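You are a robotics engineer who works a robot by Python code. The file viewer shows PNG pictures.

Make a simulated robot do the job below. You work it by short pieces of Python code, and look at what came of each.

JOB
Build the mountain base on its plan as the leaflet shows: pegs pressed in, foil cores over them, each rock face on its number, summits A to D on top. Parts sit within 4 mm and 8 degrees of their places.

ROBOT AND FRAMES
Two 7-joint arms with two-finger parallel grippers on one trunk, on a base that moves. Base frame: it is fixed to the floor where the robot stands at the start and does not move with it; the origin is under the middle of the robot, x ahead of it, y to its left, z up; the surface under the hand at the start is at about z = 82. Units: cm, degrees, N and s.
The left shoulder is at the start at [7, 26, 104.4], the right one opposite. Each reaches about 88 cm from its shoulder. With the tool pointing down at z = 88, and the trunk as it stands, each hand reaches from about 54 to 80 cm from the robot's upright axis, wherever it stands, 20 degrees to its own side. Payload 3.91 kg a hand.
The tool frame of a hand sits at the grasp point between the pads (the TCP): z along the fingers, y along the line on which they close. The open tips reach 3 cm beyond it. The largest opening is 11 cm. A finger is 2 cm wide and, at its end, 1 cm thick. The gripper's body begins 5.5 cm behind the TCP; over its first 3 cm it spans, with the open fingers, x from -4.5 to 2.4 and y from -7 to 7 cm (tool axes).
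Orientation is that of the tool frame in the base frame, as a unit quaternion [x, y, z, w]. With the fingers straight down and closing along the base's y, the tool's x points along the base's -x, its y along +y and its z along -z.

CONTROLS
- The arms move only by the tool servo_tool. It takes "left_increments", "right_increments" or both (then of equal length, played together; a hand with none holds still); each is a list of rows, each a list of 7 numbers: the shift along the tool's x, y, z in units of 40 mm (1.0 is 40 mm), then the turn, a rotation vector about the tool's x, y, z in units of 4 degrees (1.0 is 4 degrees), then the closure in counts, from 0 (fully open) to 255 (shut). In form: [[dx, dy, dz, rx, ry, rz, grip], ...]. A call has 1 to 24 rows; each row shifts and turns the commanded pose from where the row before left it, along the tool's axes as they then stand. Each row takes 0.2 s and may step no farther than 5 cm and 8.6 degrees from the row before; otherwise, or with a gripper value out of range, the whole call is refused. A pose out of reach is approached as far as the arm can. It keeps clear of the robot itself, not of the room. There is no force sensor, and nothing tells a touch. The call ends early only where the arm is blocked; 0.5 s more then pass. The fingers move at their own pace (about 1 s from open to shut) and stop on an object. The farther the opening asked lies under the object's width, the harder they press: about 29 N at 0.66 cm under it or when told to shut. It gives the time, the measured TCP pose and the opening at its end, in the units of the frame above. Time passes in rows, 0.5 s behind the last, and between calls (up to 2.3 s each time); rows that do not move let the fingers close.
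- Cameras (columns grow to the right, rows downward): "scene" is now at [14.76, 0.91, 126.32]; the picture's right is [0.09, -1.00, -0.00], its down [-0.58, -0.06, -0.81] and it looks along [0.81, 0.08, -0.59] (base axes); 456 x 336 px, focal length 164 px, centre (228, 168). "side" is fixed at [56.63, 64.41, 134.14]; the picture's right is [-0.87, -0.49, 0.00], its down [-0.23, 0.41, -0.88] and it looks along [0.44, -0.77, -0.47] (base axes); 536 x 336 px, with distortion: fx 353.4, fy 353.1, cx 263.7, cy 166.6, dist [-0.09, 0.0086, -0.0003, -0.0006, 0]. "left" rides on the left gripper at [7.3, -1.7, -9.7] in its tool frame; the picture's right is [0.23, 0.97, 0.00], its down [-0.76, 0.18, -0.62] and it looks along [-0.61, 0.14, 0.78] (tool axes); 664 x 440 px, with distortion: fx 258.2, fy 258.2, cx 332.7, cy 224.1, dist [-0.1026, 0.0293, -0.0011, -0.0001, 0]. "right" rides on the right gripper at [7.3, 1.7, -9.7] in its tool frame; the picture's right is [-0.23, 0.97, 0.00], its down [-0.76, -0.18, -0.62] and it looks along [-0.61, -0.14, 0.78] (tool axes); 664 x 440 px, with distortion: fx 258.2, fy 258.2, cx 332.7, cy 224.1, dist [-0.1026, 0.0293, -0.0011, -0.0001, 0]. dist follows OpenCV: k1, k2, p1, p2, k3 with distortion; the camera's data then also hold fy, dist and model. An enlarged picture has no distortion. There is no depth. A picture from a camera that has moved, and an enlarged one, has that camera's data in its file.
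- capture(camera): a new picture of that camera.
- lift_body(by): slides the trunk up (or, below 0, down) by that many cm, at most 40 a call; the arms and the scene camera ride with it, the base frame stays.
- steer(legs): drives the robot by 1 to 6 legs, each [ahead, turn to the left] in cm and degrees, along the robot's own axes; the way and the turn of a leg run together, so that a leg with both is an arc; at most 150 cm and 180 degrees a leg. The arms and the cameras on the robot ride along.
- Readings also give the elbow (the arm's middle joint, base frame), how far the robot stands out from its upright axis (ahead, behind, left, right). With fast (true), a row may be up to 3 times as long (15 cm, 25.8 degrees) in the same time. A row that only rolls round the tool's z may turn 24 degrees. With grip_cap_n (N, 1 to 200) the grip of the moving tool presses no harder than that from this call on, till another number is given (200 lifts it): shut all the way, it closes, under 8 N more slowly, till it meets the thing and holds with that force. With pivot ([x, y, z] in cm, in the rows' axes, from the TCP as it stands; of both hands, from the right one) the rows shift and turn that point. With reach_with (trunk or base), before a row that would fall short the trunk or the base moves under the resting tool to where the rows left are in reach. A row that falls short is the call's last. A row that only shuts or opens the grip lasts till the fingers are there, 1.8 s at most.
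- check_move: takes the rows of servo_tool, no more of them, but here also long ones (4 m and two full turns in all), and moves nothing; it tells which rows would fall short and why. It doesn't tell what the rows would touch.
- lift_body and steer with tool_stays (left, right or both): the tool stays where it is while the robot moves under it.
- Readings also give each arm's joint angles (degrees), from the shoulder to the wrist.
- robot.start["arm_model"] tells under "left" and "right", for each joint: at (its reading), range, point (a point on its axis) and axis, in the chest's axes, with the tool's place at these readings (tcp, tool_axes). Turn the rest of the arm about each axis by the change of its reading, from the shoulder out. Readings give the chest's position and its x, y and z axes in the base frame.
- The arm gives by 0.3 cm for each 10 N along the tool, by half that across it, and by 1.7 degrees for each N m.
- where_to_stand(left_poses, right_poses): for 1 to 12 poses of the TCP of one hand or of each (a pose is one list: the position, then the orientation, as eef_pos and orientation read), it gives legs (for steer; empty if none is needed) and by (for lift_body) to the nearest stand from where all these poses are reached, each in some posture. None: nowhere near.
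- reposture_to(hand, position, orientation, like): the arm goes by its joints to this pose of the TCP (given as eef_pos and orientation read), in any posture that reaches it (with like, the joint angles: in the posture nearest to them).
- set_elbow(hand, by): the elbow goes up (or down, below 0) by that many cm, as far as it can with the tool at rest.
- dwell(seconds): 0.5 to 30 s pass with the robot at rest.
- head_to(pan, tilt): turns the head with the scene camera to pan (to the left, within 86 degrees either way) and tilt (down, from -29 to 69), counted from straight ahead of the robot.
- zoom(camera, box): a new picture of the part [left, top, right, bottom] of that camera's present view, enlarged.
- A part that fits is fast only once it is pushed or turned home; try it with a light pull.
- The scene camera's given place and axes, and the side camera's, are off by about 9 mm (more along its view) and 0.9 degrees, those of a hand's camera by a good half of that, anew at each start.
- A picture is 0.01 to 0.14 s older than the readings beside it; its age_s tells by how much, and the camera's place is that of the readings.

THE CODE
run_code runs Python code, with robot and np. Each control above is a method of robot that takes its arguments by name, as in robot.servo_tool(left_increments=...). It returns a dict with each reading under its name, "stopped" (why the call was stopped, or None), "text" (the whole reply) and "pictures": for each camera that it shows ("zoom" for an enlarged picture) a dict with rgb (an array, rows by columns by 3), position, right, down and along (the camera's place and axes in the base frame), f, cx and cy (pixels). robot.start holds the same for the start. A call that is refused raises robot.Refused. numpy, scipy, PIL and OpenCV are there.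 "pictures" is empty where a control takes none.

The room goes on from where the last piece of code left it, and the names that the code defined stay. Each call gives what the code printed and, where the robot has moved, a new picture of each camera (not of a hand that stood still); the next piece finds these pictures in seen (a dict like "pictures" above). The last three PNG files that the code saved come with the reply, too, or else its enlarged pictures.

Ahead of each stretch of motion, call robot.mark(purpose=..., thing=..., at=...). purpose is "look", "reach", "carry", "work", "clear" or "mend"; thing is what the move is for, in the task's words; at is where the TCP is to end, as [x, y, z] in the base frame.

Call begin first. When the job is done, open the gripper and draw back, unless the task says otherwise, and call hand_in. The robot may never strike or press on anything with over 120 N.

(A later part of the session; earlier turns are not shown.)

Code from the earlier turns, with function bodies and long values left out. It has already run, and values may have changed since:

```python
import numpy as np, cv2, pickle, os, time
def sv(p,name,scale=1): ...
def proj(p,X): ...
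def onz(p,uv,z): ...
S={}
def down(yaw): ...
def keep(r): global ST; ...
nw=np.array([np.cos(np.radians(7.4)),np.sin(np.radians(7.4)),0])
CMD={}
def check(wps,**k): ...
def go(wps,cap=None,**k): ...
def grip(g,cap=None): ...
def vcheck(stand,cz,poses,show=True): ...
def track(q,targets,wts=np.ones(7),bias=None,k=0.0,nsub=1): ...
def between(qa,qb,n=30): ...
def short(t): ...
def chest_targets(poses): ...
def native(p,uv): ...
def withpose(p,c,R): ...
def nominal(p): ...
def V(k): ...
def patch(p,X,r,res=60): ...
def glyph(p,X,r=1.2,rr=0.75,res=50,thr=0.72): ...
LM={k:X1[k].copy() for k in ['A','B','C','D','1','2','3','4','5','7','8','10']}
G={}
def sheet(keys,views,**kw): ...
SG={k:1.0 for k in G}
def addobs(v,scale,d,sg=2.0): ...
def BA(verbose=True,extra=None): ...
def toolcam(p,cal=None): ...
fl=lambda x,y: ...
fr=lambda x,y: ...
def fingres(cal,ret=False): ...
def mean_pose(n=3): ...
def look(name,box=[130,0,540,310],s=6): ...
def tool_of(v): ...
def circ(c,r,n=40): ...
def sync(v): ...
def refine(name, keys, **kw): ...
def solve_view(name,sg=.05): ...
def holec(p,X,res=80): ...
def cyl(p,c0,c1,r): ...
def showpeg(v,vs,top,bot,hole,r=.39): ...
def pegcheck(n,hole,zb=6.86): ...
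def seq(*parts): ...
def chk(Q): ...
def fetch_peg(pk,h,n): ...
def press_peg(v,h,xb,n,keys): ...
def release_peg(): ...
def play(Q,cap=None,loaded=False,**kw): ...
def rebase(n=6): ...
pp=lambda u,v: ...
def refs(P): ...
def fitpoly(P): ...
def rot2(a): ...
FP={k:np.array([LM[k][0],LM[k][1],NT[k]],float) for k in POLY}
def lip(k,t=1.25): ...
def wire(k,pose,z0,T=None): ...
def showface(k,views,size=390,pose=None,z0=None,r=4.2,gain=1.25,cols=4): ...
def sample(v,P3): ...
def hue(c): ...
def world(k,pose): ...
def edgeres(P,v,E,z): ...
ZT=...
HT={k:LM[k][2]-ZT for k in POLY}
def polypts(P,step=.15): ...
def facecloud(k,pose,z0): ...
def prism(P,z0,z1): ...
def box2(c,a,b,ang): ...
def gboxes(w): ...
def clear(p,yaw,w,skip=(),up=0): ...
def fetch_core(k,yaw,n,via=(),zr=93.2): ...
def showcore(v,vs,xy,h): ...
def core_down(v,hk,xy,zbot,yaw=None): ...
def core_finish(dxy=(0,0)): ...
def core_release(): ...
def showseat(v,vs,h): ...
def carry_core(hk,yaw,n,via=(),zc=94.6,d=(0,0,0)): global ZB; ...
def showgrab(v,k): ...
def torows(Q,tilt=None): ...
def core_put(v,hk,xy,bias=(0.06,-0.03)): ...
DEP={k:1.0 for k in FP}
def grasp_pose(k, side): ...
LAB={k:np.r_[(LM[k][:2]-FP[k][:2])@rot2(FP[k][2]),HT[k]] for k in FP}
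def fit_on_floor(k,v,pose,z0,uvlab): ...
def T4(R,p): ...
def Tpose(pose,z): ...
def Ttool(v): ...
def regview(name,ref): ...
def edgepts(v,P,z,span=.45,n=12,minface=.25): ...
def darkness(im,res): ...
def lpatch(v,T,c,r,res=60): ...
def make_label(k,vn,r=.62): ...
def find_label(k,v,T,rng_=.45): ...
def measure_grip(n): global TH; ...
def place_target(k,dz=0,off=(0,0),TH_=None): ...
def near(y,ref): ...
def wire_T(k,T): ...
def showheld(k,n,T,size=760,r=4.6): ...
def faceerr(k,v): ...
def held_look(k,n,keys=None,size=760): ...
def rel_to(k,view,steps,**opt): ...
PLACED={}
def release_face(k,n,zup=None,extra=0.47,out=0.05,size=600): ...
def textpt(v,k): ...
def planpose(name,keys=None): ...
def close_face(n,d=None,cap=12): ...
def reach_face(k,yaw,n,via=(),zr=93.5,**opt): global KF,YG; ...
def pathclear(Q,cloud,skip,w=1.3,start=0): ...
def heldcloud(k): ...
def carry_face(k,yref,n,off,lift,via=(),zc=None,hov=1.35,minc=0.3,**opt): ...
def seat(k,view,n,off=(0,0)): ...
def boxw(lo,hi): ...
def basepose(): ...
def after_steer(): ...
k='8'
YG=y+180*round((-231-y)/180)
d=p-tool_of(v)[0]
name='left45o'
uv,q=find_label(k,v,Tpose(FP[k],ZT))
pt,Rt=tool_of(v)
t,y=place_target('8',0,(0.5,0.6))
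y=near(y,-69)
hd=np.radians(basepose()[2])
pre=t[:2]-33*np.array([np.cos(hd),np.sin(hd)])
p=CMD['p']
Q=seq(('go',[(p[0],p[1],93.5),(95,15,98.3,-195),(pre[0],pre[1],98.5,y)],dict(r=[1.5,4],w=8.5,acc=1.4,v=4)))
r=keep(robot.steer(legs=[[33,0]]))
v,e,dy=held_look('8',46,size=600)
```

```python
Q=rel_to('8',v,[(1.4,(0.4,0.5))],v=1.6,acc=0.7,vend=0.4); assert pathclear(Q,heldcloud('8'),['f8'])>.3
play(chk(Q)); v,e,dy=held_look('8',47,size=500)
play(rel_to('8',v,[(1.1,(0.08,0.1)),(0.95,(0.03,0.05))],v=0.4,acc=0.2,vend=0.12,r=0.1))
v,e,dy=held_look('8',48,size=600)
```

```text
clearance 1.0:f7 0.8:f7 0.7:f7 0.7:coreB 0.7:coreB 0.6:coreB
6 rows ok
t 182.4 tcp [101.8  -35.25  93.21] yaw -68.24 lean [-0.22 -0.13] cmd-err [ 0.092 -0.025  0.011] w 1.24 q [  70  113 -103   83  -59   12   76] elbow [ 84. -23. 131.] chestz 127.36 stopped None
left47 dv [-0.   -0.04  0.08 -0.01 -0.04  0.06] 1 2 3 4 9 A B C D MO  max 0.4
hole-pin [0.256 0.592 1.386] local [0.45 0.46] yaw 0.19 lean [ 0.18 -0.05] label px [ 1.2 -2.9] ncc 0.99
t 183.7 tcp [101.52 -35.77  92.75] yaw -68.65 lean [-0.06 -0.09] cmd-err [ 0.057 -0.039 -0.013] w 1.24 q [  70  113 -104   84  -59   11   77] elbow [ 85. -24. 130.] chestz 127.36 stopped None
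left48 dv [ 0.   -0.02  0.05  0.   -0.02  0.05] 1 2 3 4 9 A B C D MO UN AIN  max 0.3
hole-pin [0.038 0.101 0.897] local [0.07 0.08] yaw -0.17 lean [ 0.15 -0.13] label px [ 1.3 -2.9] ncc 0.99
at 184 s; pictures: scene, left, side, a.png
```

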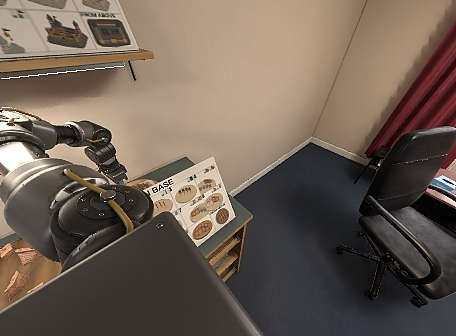

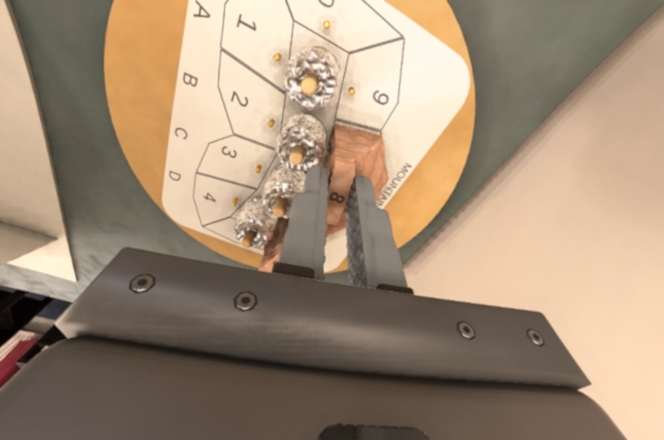

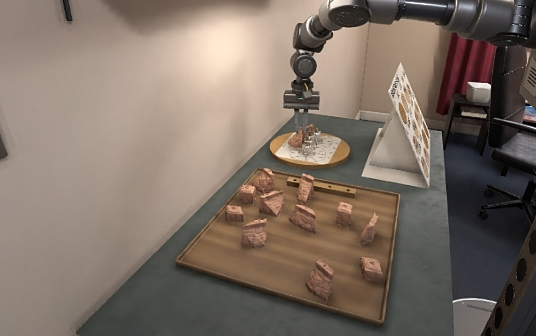

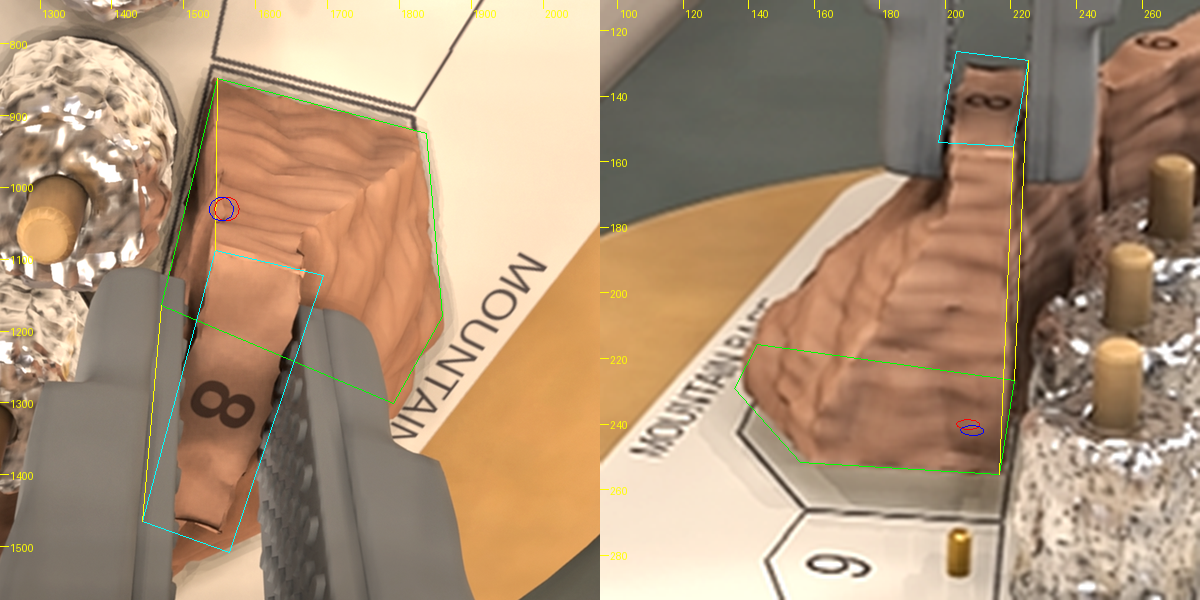

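```python
seat('8',v,49,(0.0,0.0)); release_face('8',50,extra=0.6,out=0.0)
```

```text
t 185.4 tcp [101.52 -35.94  91.85] yaw -68.65 lean [ 0.25 -0.03] cmd-err [ 0.095 -0.136  0.134] w 1.24 q [  71  112 -106   84  -57   10   77] elbow [ 85. -23. 130.] chestz 127.21 stopped None
left49 dv [ 0.01 -0.08  0.02  0.    0.03 -0.01] 1 2 3 4 9 B C D MO UN  max 0.5
hole-pin [ 0.043  0.005 -0.019] local [ 0.04 -0.01] yaw -0.20 lean [-0.2  -0.08] label px [ 0.9 -2.8] ncc 0.99
t 187.2 tcp [101.35 -35.81  94.36] yaw -68.81 lean [0.22 0.12] cmd-err [-0.075 -0.006 -0.058] w 2.25 q [  68  114 -100   85  -61   11   77] elbow [ 84. -23. 132.] chestz 127.21 stopped None
left50 dv [ 0.02  0.02  0.04 -0.02  0.   -0.04] 1 2 3 4 9 A B C D MO UN  max 0.4
label off its place [0.07  0.059] ncc 0.99
at 187 s; pictures: scene, left, side, b.png, a.png
```

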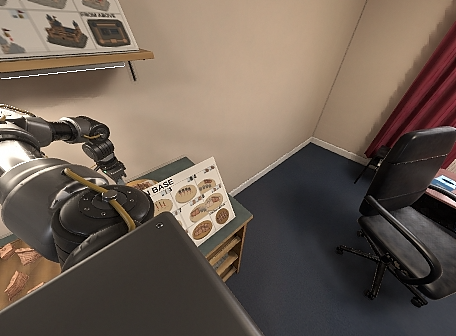

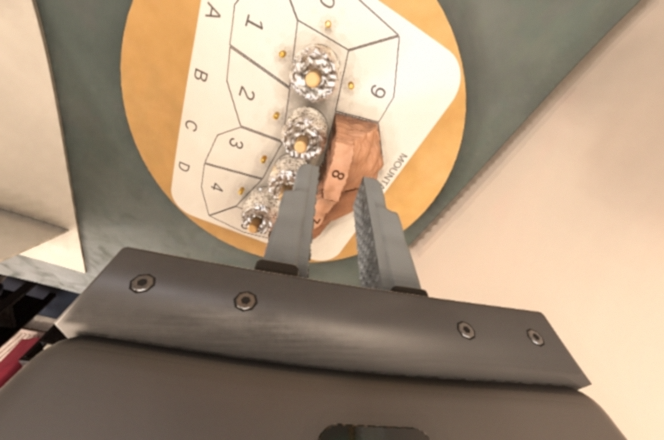

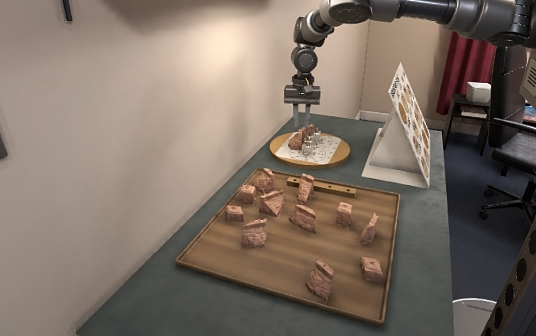

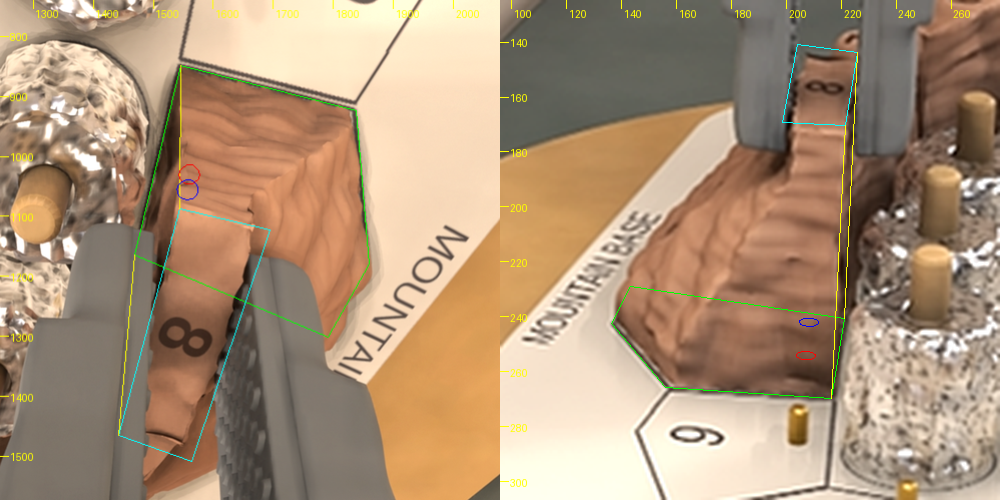

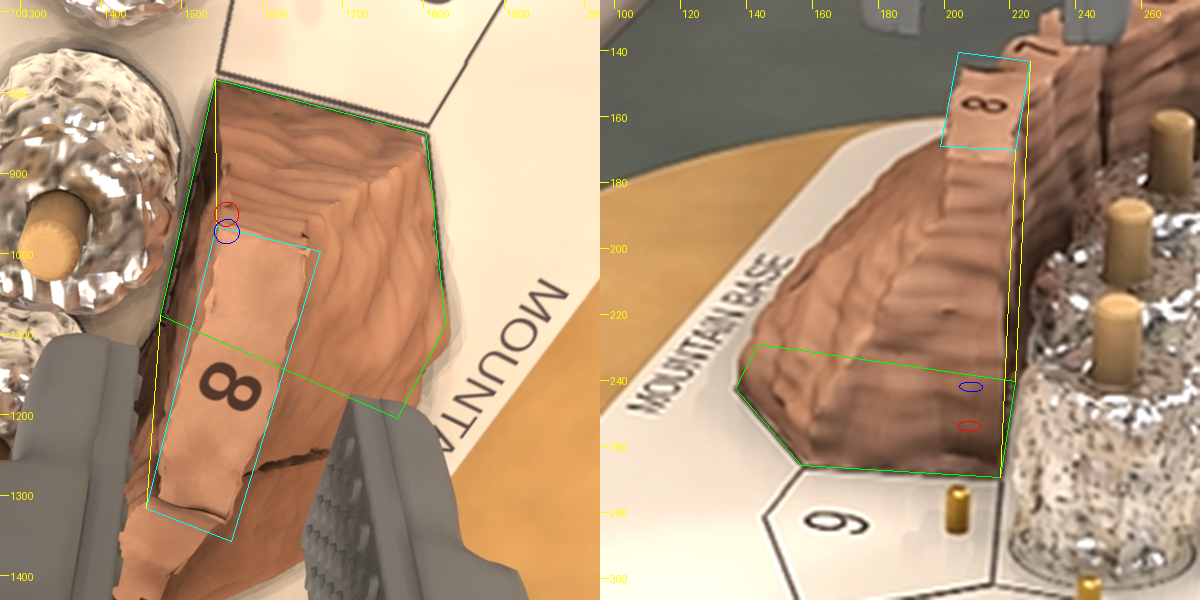

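```python
g9,_=grasp_pose('9',1); robot.mark(purpose='reach',thing='rock face 9',at=[float(x) for x in g9])
r=keep(robot.steer(legs=[[0,36.6]])); print(r['text'].split('\n')[-1]); after_steer()
look('left51a',[60,0,620,300])
dd=reach_face('9',-26,51,zr=93.6)
```

```text
head pan, tilt: [48.0, 39.9]
base [ 23.7 -36.1 -46.4]
t 189.5 tcp [86.7   9.39 94.33] yaw -32.63 lean [0.17 0.19] cmd-err [0. 0. 0.] w 2.25 q [  68  114 -100   85  -61   11   77] elbow [ 65.  10. 132.] chestz 127.2 stopped None
9 rows ok
t 191.7 tcp [72.48 16.21 89.56] yaw -25.65 lean [0.25 0.06] cmd-err [0.003 0.025 0.024] w 2.25 q [  77  131 -120   94  -50    6   74] elbow [ 54.  14. 131.] chestz 127.21 stopped None
left51o dv [ 0.02  0.    0.   -0.    0.01  0.  ] res {'9': 0.2}
want-minus-tcp [-0.07  -0.108 -0.056] tool axes [ 0.017 -0.128  0.056] yaw -25.712661607156235 -25.731448882507927 ncc 0.9891136
at 192 s; pictures: scene, right, left, side, a.png
```

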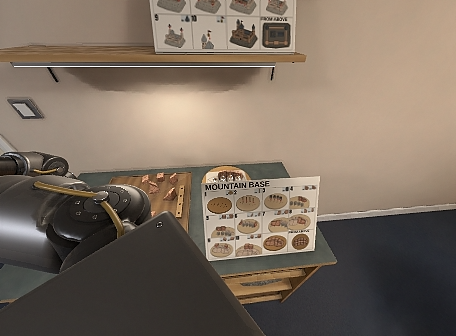

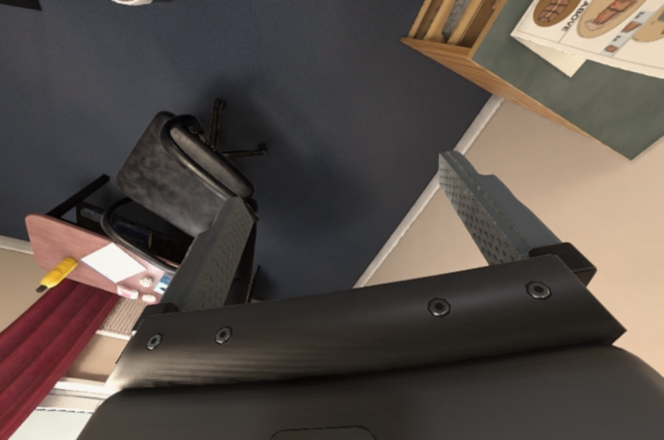

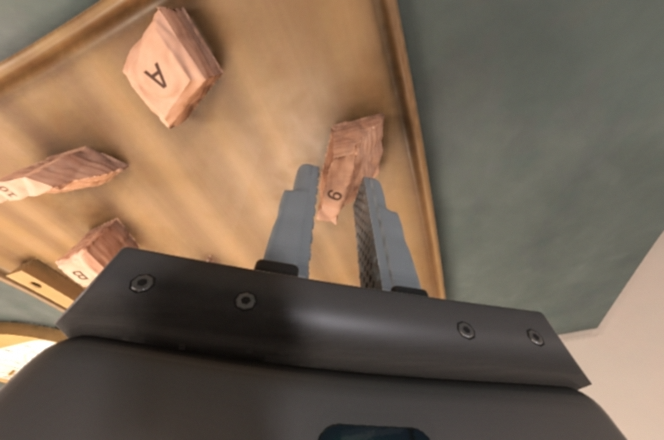

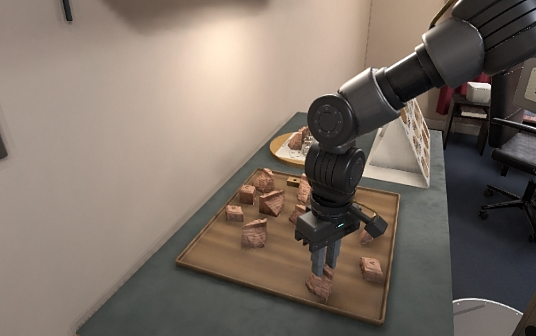

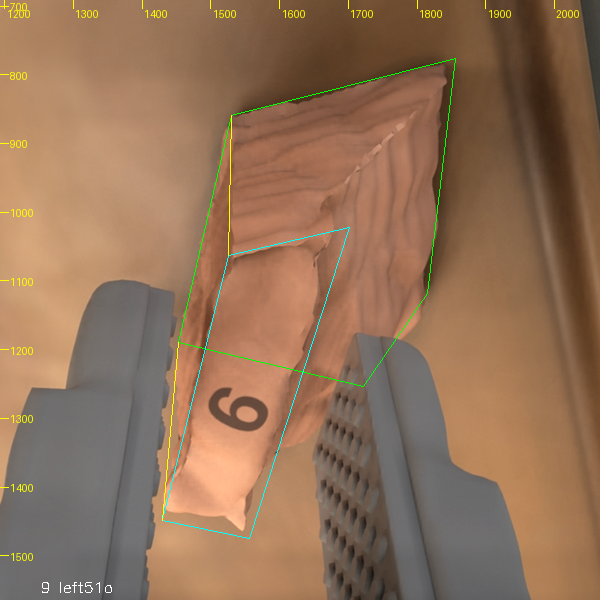

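```python
def grasp_pose(k,side):
    p=FP[k][:2]+rot2(FP[k][2])@[-0.115,0]
    return np.r_[p,ZT+HT[k]-DEP[k]+3],FP[k][2]+90*side
close_face(51,d=down(YG)@[0,-0.13,0.04])
```

```text
t 193.3 tcp [72.52 16.15 89.42] yaw -25.65 lean [0.25 0.06] cmd-err [ 0.099  0.082 -0.076] w 1.25 q [  77  131 -120   95  -50    6   74] elbow [ 54.  14. 131.] chestz 127.21 stopped None
edges [ 0  0  0  0 12] res med 0.5 label res [-0.003 -0.   ]
edges [ 0  0  0  0 12] res med 0.47 label res [-0.004 -0.   ]
ncc 1.00 0.99 open fit - tray fit [ 0.003 -0.001 -0.105] | moved by closing [-0.043  0.02  -0.437]
in hand [0.055 0.083 7.021] yaw vs tool 89.44309570968679
at 193 s; pictures: scene, left, side, a.png
```

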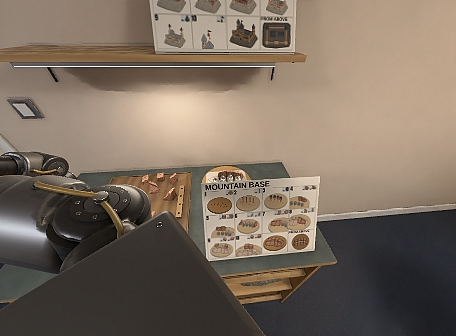

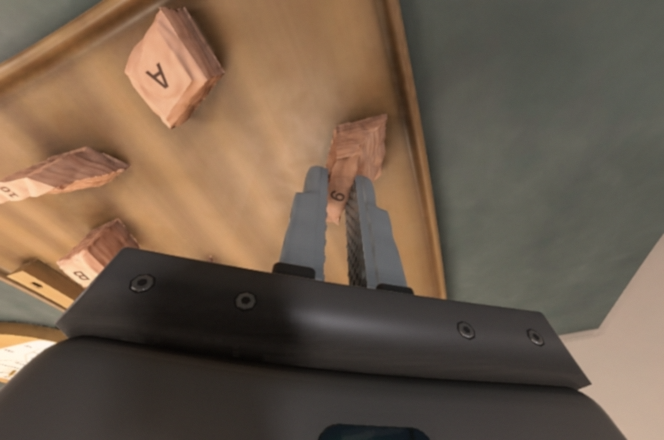

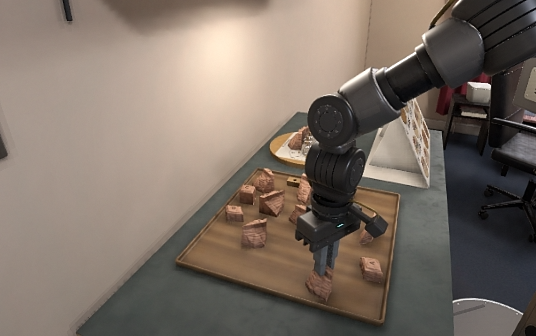

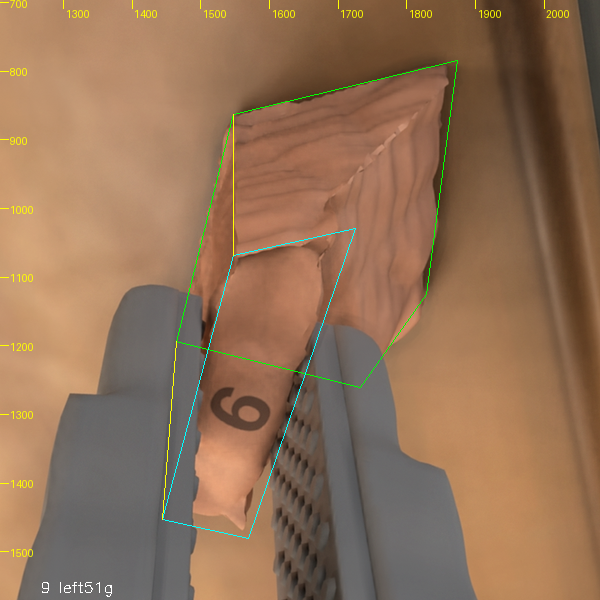

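```python
import inspect
v,e,dy=carry_face('9',-68,52,(0.5,0.6),96.5,via=[(94,-15,97.3,-55)],zc=97.3)
```

```text
clearance - - - - - 3.7 2.7 2.7 2.8 2.7 1.9 1.9 2.3 - - 3.7 1.2:f8 0.7:coreA 0.7:coreA 0.6:pin9
20 rows ok
t 199.3 tcp [100.23 -31.19  92.28] yaw -66.59 lean [0.28 0.22] cmd-err [0.028 0.149 0.116] w 1.25 q [  92   63 -114   74  -69    7   82] elbow [ 84. -15. 127.] chestz 127.51 stopped None
left52 dv [-0.02 -0.    0.   -0.01 -0.05  0.03] 1 2 3 4 A B C D SE  max 0.4
hole-pin [0.179 0.883 1.471] local [0.5  0.75] yaw 0.30 lean [-0.03 -0.17] label px [-0.4  0.4] ncc 0.99
at 199 s; pictures: scene, left, side, a.png
```

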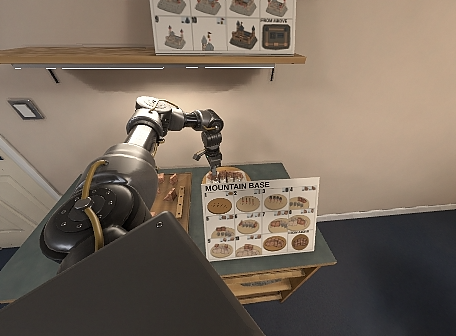

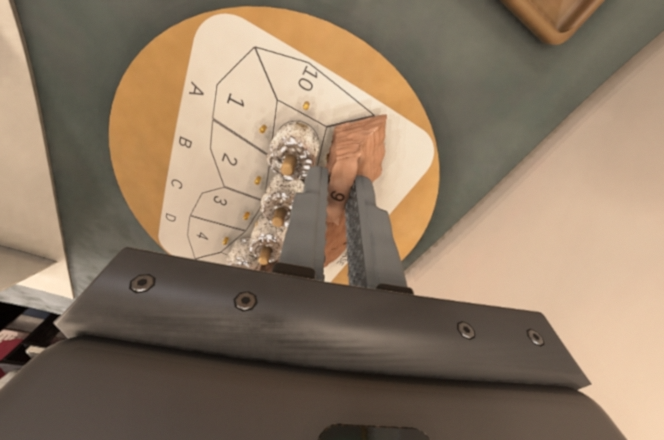

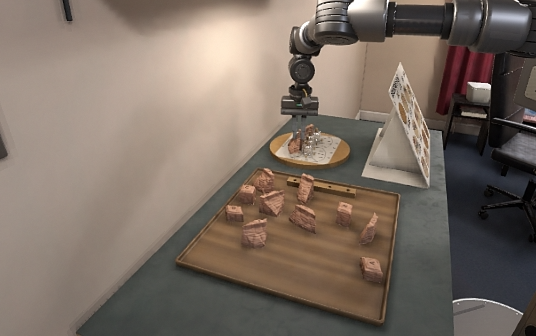

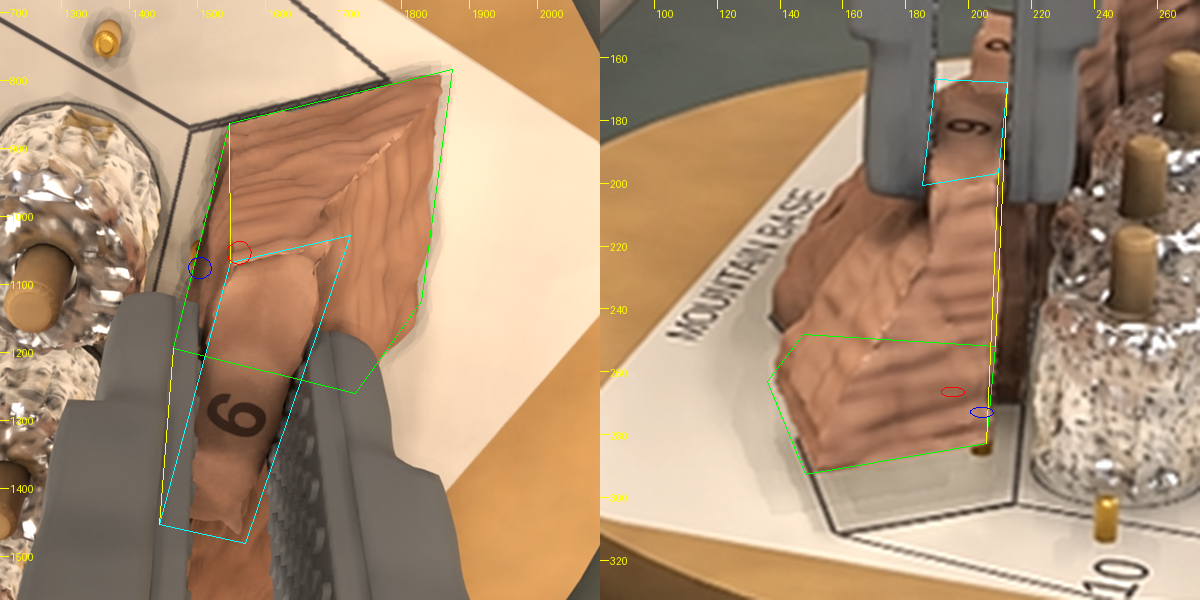

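```python
play(rel_to('9',v,[(1.1,(0.15,0.2)),(0.93,(0.03,0.04))],v=0.4,acc=0.2,vend=0.12,r=0.1)); v,e,dy=held_look('9',53,size=500)
```

```text
t 200.5 tcp [ 99.92 -32.12  91.78] yaw -67.16 lean [ 0.1  -0.06] cmd-err [-0.098  0.038  0.157] w 1.25 q [  94   62 -118   75  -67    8   84] elbow [ 85. -16. 127.] chestz 127.11 stopped None
left53 dv [ 0.04  0.04  0.08 -0.01  0.01  0.01] 1 2 3 4 A B C D  max 0.3
hole-pin [0.003 0.011 0.964] local [0.01 0.01] yaw -0.19 lean [ 0.01 -0.09] label px [-0.4  0.4] ncc 0.99
at 201 s; pictures: scene, left, side, a.png
```

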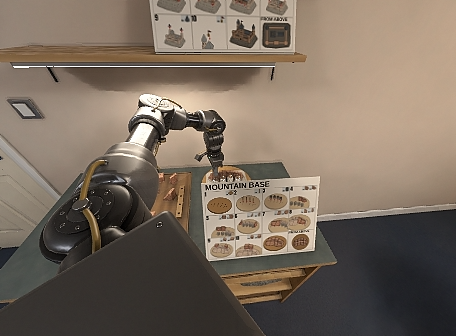

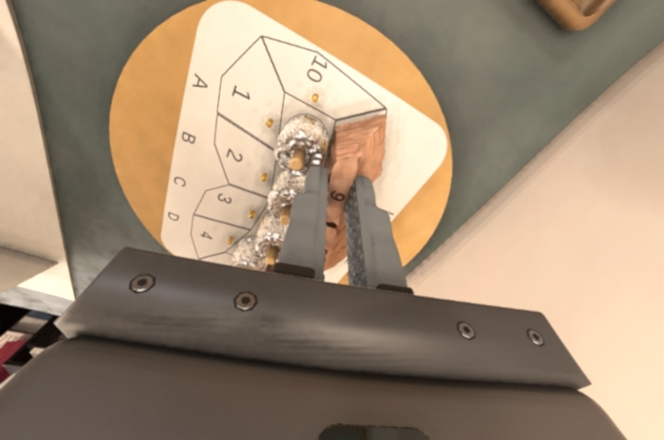

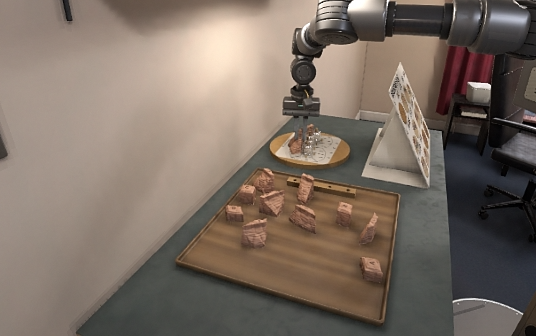

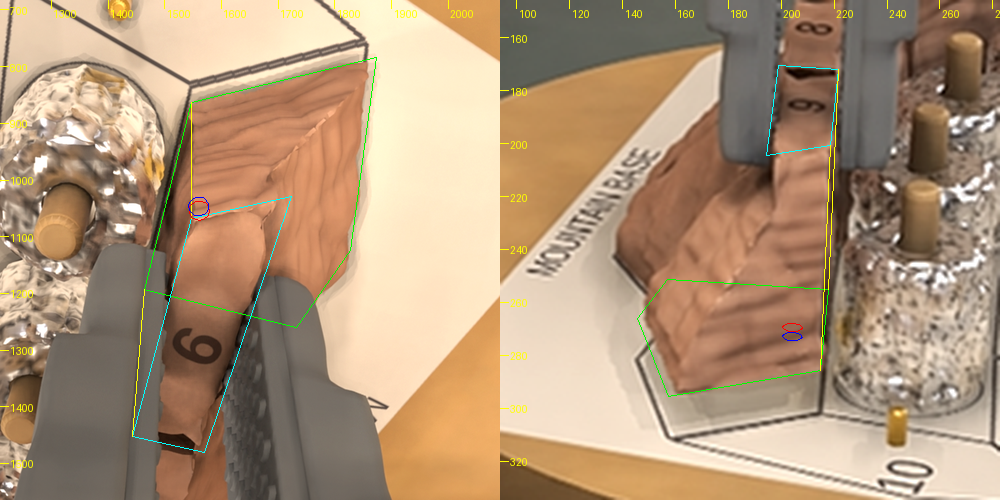

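```python
seat('9',v,54,(0,0)); release_face('9',55)
```

```text
t 202.1 tcp [ 99.9  -32.08  90.83] yaw -67.25 lean [ 0.25 -0.03] cmd-err [-0.099  0.073  0.321] w 1.25 q [  92   61 -118   74  -65    8   83] elbow [ 85. -16. 127.] chestz 127.36 stopped None
left54 dv [ 0.06  0.05  0.04 -0.01  0.03 -0.02] 1 2 3 4 A B C D  max 0.3
hole-pin [0.053 0.047 0.015] local [0.07 0.02] yaw -0.20 lean [-0.21 -0.17] label px [-0.3  0.5] ncc 0.99
t 204.1 tcp [ 99.9  -32.1   94.39] yaw -67.16 lean [0. 0.] cmd-err [-0.145  0.034  0.19 ] w 2.25 q [  97   62 -116   76  -71    8   83] elbow [ 84. -15. 128.] chestz 127.28 stopped None
left55 dv [ 0.05 -0.04  0.06  0.01  0.01  0.04] 1 2 3 4 A B C D SE  max 0.3
label off its place [0.043 0.051] ncc 0.99
at 204 s; pictures: scene, left, side, b.png, a.png
```

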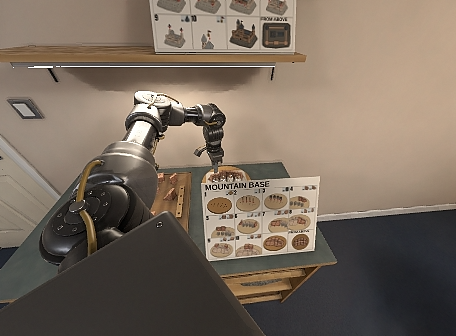

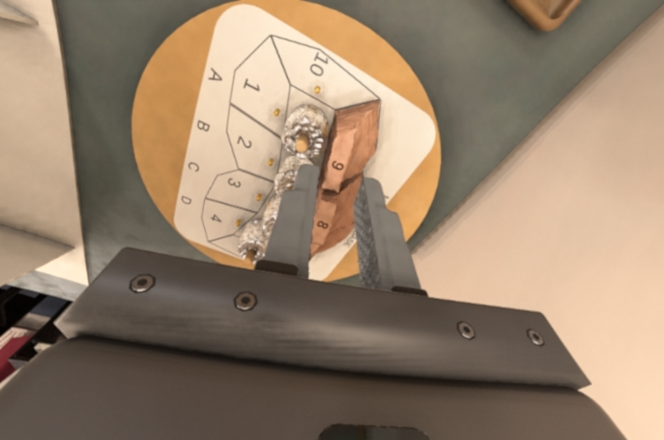

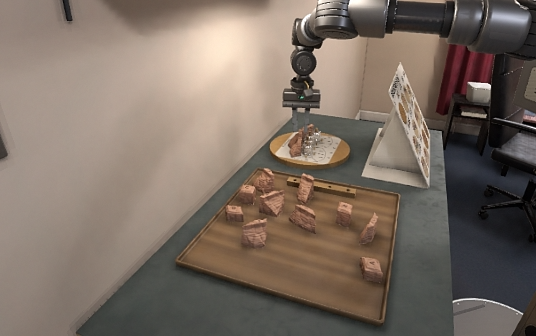

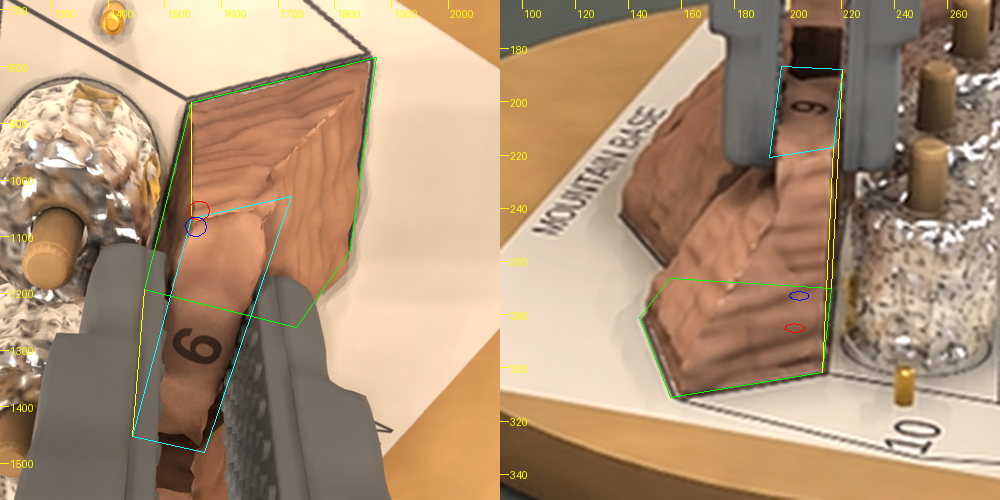

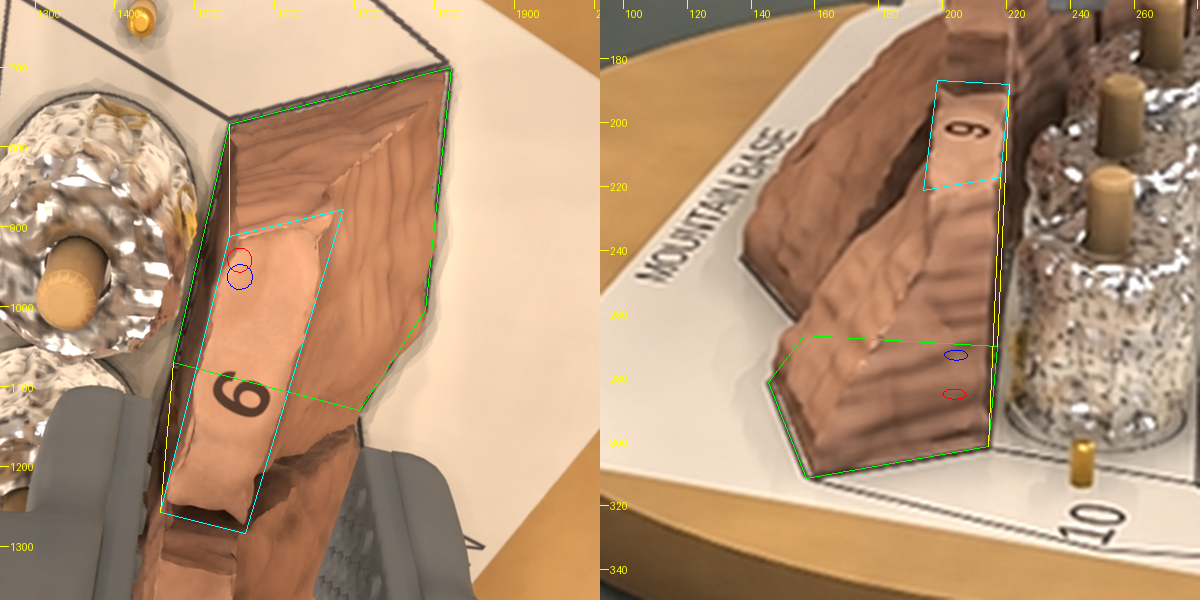

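```python
p,y=grasp_pose('5',-1); print(p,y,clear(p,y,2.3,['f5']))
dd=reach_face('5',-15,56,via=[(96,-22,95.0,-55)],zr=94)
```

```text
[83.362  0.132 89.125] -15.248454572355172 (4.41, 'sB')
15 rows ok
t 207.6 tcp [83.25  0.02 89.34] yaw -15.40 lean [-0.13 -0.1 ] cmd-err [-0.112 -0.112  0.215] w 2.25 q [  81  112 -112  102  -60   -3  110] elbow [ 66.  10. 128.] chestz 127.22 stopped None
left56o dv [ 0.12  0.03  0.   -0.01  0.02  0.  ] res {'5': 0.7}
want-minus-tcp [ 0.087  0.039 -0.222] tool axes [-0.074  0.062  0.222] yaw -15.248454572355172 -15.445082105587637 ncc 0.98645514
at 208 s; pictures: scene, left, side, a.png
```

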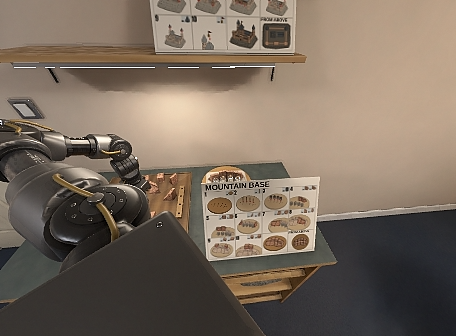

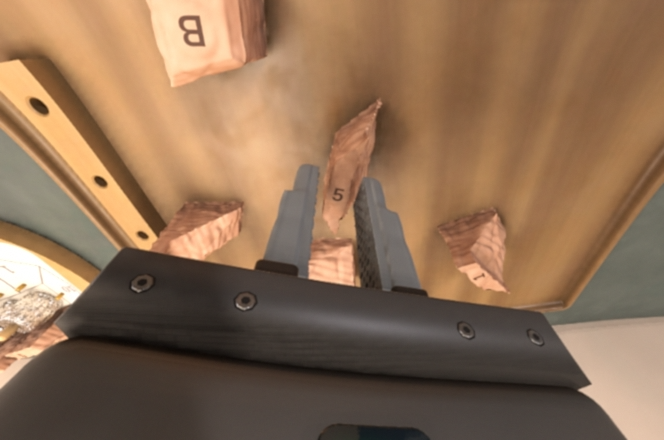

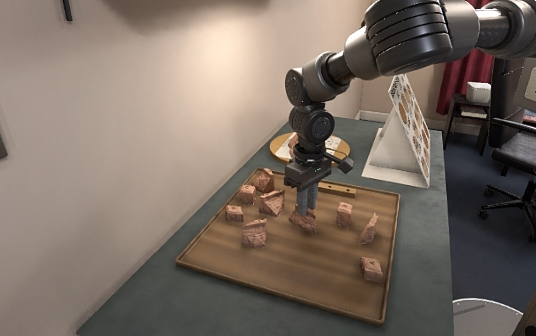

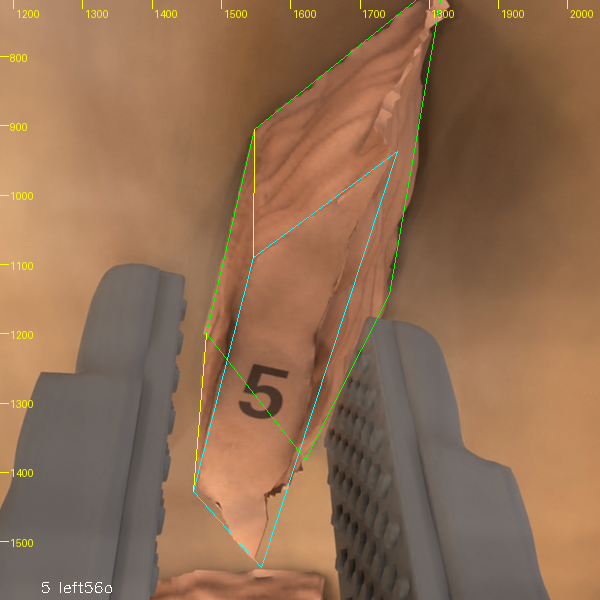

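```python
close_face(56,d=np.array([0.03,0.04,-0.18]))
```

```text
t 209.0 tcp [83.47  0.08 88.97] yaw -15.40 lean [-0.13 -0.1 ] cmd-err [ 0.078 -0.092  0.025] w 1.26 q [  81  112 -113  102  -59   -2  110] elbow [ 66.  10. 128.] chestz 127.22 stopped None
edges [ 0  0  0  0 12] res med 0.39 label res [0.002 0.001]
edges [ 0  0  0  0 12] res med 0.58 label res [-0.004 -0.003]
ncc 0.99 0.97 open fit - tray fit [-0.003 -0.006 -0.222] | moved by closing [-0.031 -0.039 -0.411]
in hand [0.1   0.097 6.5  ] yaw vs tool 89.57413729224442
at 209 s; pictures: scene, left, side, a.png
```

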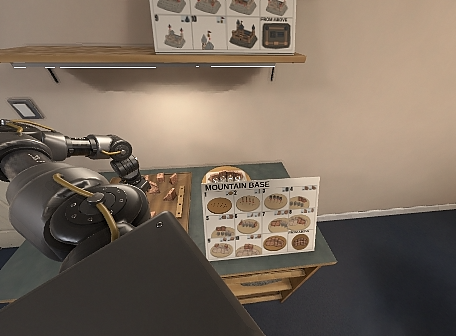

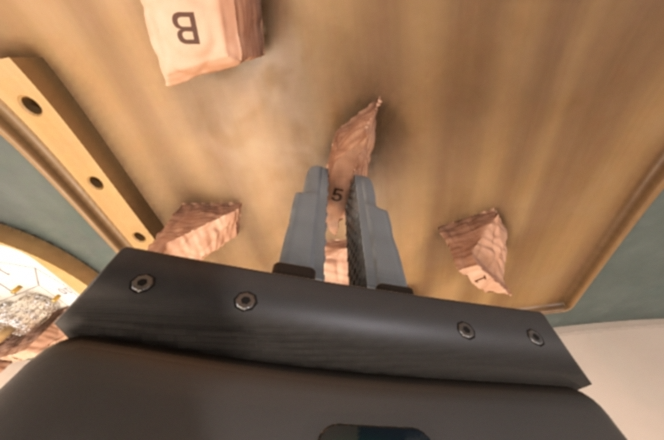

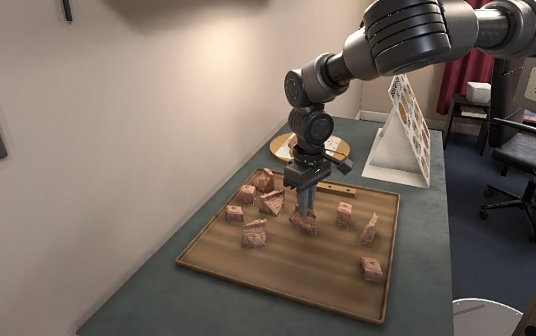

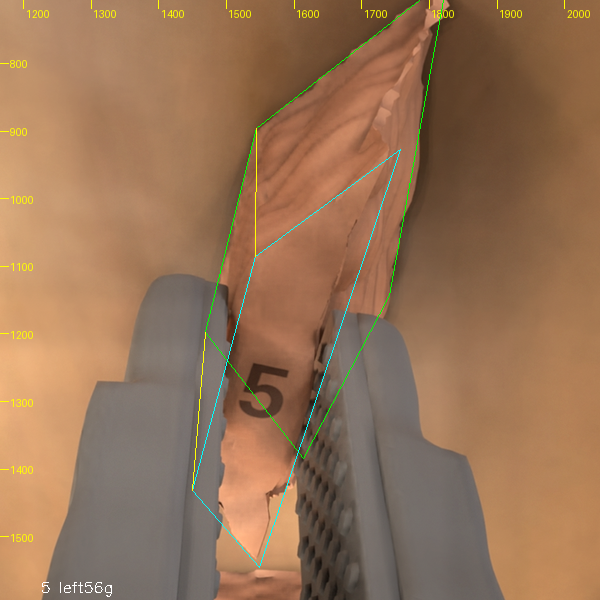

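```python
print(place_target('5'))
v,e,dy=carry_face('5',-173,57,(0.5,-0.5),96.5,via=[(95,-22,97.3,-95)],zc=97.3,w=12)
```

```text
(array([ 99.061, -47.003,  90.292]), np.float64(-172.39149452526664))
clearance 2.7 3.1 - 3.2 3.1 2.0 2.0 2.1 3.8 3.9 2.4 1.9 0.9:f8 0.9:f8 1.5:f7 1.6 0.8:f6 0.8:f6 0.6:pin5
19 rows ok
Traceback (most recent call last):
  File "code104", line 2, in <module>
    v,e,dy=carry_face('5',-173,57,(0.5,-0.5),96.5,via=[(95,-22,97.3,-95)],zc=97.3,w=12)
           ~~~~~~~~~~^^^^^^^^^^^^^^^^^^^^^^^^^^^^^^^^^^^^^^^^^^^^^^^^^^^^^^^^^^^^^^^^^^
  File "code83", line 23, in carry_face
    play(chk(Q)); return held_look(k,n,size=600)
    ~~~~^^^^^^^^
  File "code50", line 9, in play
    r=keep(robot.servo_tool(left_increments=rows,**k)); q=Q[idx[-1]]; setcmd(q[:3],q[3],q[4])
           ~~~~~~~~~~~~~~~~^^^^^^^^^^^^^^^^^^^^^^^^^^
Refused: row 4 steps farther than a row can; nothing moved
at 209 s; pictures: scene, side
```

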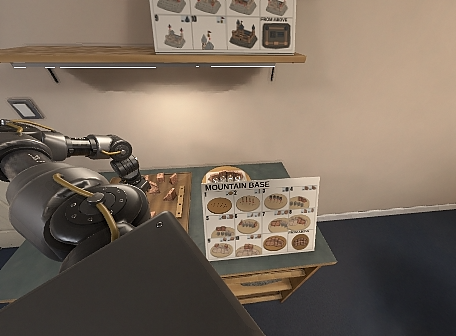

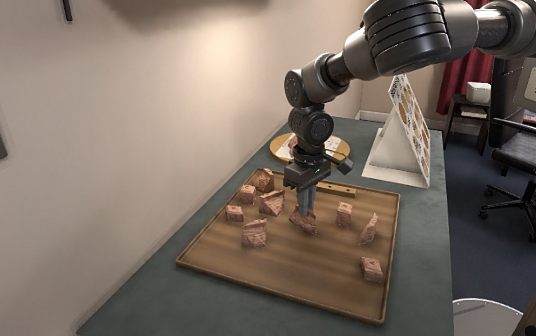

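```python
v,e,dy=carry_face('5',-173,57,(0.5,-0.5),96.8,via=[(93,-22,97.8,-92)],zc=97.8)
```

```text
clearance 2.7 3.1 - - 3.6 3.1 2.3 2.4 2.5 2.6 2.9 - - - 3.1 2.4 1.9 1.4:f8 1.4:f8 2.0 2.1 1.7 0.8:f6 0.8:f6 0.6:pin5
25 rows ok
t 213.6 tcp [ 93.58 -24.02  97.83] yaw -98.92 lean [-0.09 -0.07] cmd-err [0.131 0.197 0.038] w 1.26 q [ 93  80 -99  97 -84   0  55] elbow [ 81.  -5. 127.] chestz 127.2 stopped None
t 216.5 tcp [ 98.66 -47.64  91.76] yaw -172.32 lean [-0.09 -0.35] cmd-err [ 0.032 -0.078  0.118] w 1.26 q [  94   40 -123   63  -64   16  -10] elbow [ 85. -30. 127.] chestz 126.92 stopped None
left57 dv [ 0.01 -0.02  0.    0.01  0.    0.01] 1 2 3 4 A B C D  max 0.2
hole-pin [-0.367 -0.588  1.477] local [ 0.54 -0.44] yaw 0.05 lean [0.21 0.46] label px [-0.1  0.5] ncc 0.96
at 216 s; pictures: scene, left, side, a.png
```

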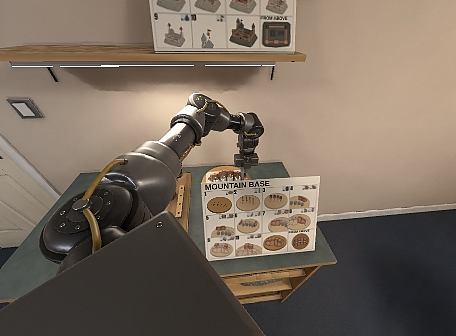

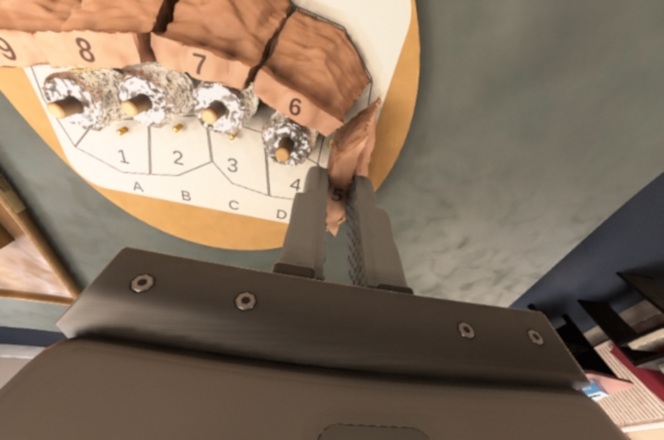

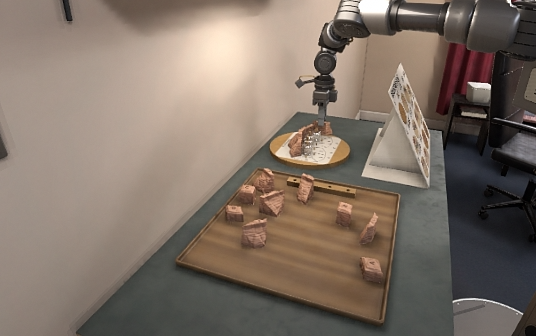

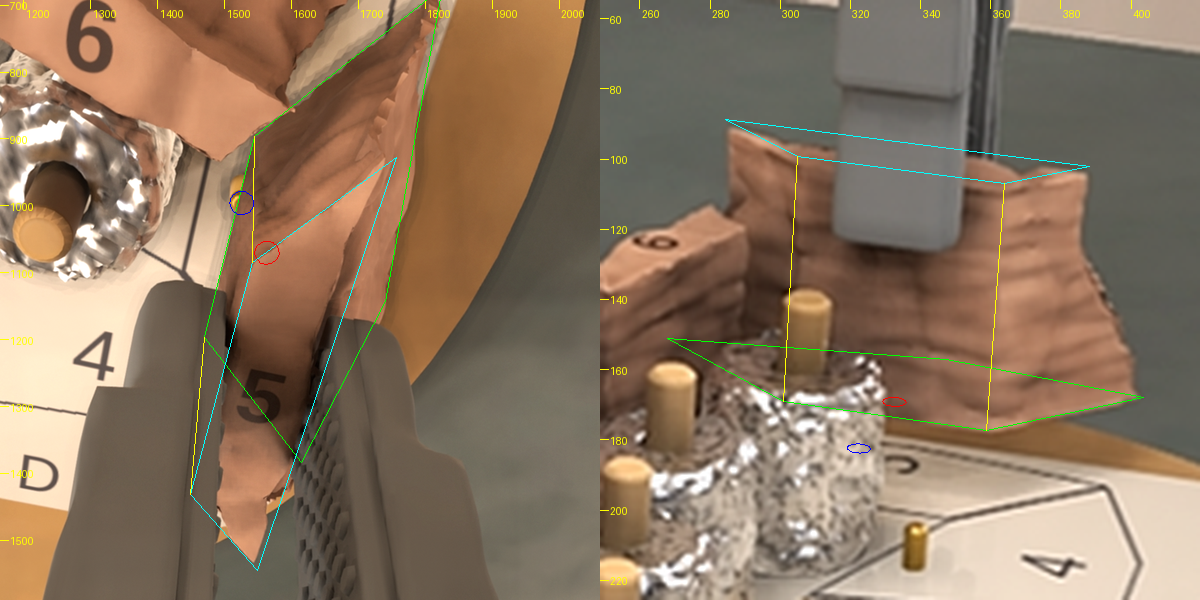

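```python
play(rel_to('5',v,[(1.1,(0.17,-0.16)),(0.93,(0.03,-0.04))],v=0.4,acc=0.2,vend=0.12,r=0.1)); v,e,dy=held_look('5',58,size=500)
```

```text
t 217.5 tcp [ 99.02 -46.95  91.27] yaw -172.32 lean [-0.09 -0.35] cmd-err [0.069 0.076 0.175] w 1.26 q [  93   41 -123   62  -63   16  -11] elbow [ 85. -29. 127.] chestz 126.92 stopped None
left58 dv [-0.01 -0.06  0.11  0.01  0.02  0.  ] 1 2 3 A B C  max 0.3
hole-pin [-0.111 -0.025  0.919] local [ 0.01 -0.11] yaw 0.07 lean [0.19 0.47] label px [-0.1  0.5] ncc 0.96
at 218 s; pictures: scene, left, side, a.png
```

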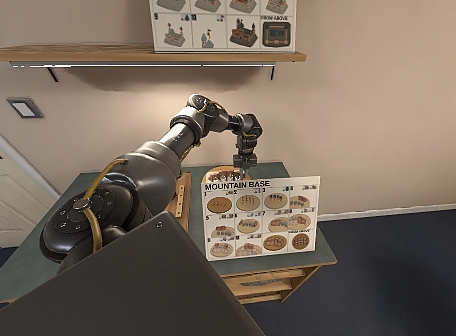

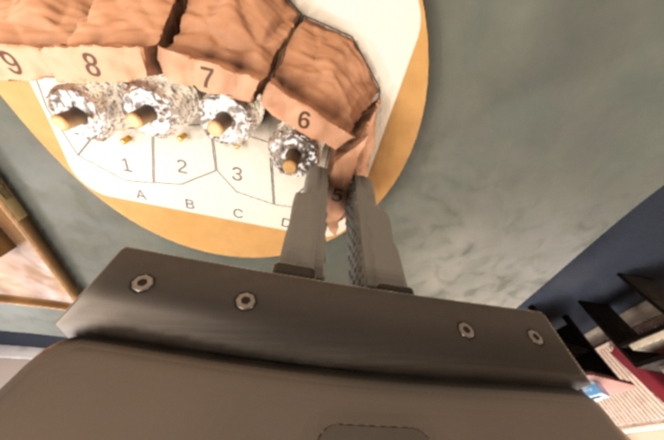

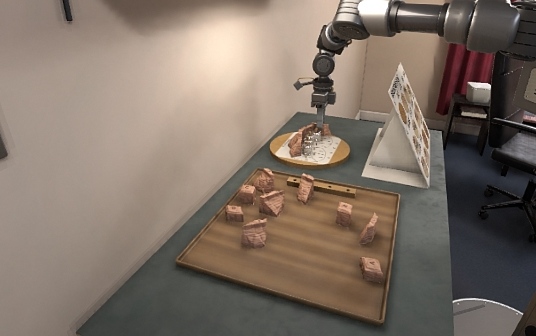

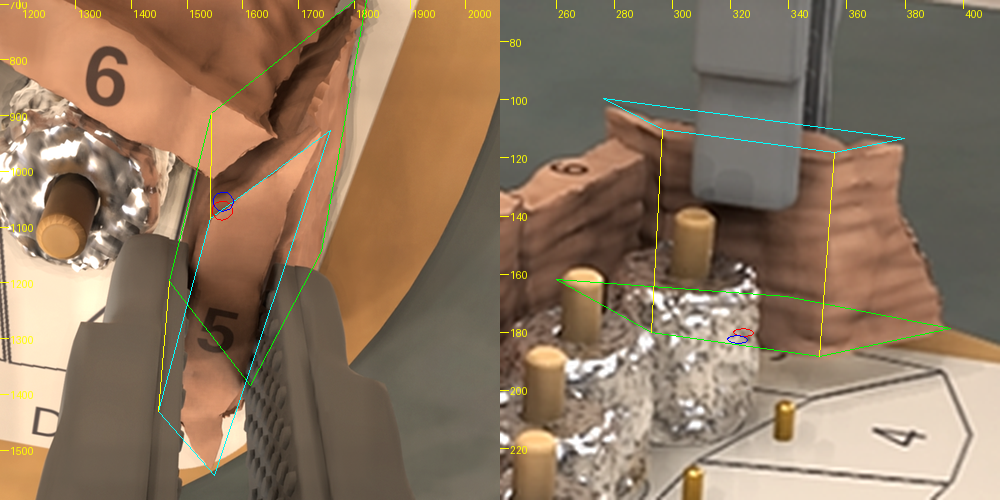

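```python
names=[k for k in S if k.startswith('left') and k[4:].isdigit() and int(k[4:])>=33]
print(names)
for k in ['6','7','8','9']:
    T=PLACED[k]; X0=T[:3,:3]@LAB[k]+T[:3,3]; out=[]
    for nm in names:
        if int(nm[4:])<55 and k=='9': continue
        v_=V(nm); u=proj(v_,X0)[0]; hh,ww=v_['rgb'].shape[:2]
        if not(60<u[0]<ww-60 and 60<u[1]<hh-60): continue
        try: uv,q=find_label(k,v_,T)
        except Exception as ex: continue
        if uv is not None and q>0.9: out.append((nm,(onz(v_,uv,X0[2])[0]-X0)[:2].round(3),round(float(q),2)))
    print(k,out)
```

```text
['left34', 'left35', 'left36', 'left37', 'left38', 'left40', 'left41', 'left42', 'left43', 'left44', 'left46', 'left47', 'left48', 'left49', 'left50', 'left52', 'left53', 'left54', 'left55', 'left57', 'left58']
6 [('left37', array([-0.005, -0.003]), 0.96), ('left38', array([ 0.069, -0.035]), 0.98), ('left40', array([ 0.063, -0.016]), 0.99), ('left41', array([ 0.056, -0.041]), 0.99), ('left42', array([ 0.063, -0.035]), 0.99), ('left43', array([ 0.064, -0.037]), 0.98), ('left46', array([ 0.063, -0.041]), 0.98), ('left57', array([ 0.062, -0.031]), 1.0), ('left58', array([ 0.064, -0.033]), 0.99)]
7 [('left41', array([-0.173,  0.431]), 0.91), ('left42', array([ 0.071, -0.013]), 0.97), ('left43', array([ 0.093, -0.016]), 0.98), ('left57', array([ 0.089, -0.003]), 0.97), ('left58', array([ 0.093, -0.004]), 0.97)]
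8 [('left49', array([0.004, 0.035]), 0.99), ('left50', array([0.07 , 0.059]), 0.99), ('left55', array([0.071, 0.056]), 0.99)]
9 [('left55', array([0.043, 0.051]), 0.99)]
at 218 s; pictures: none, as the robot has not moved
```

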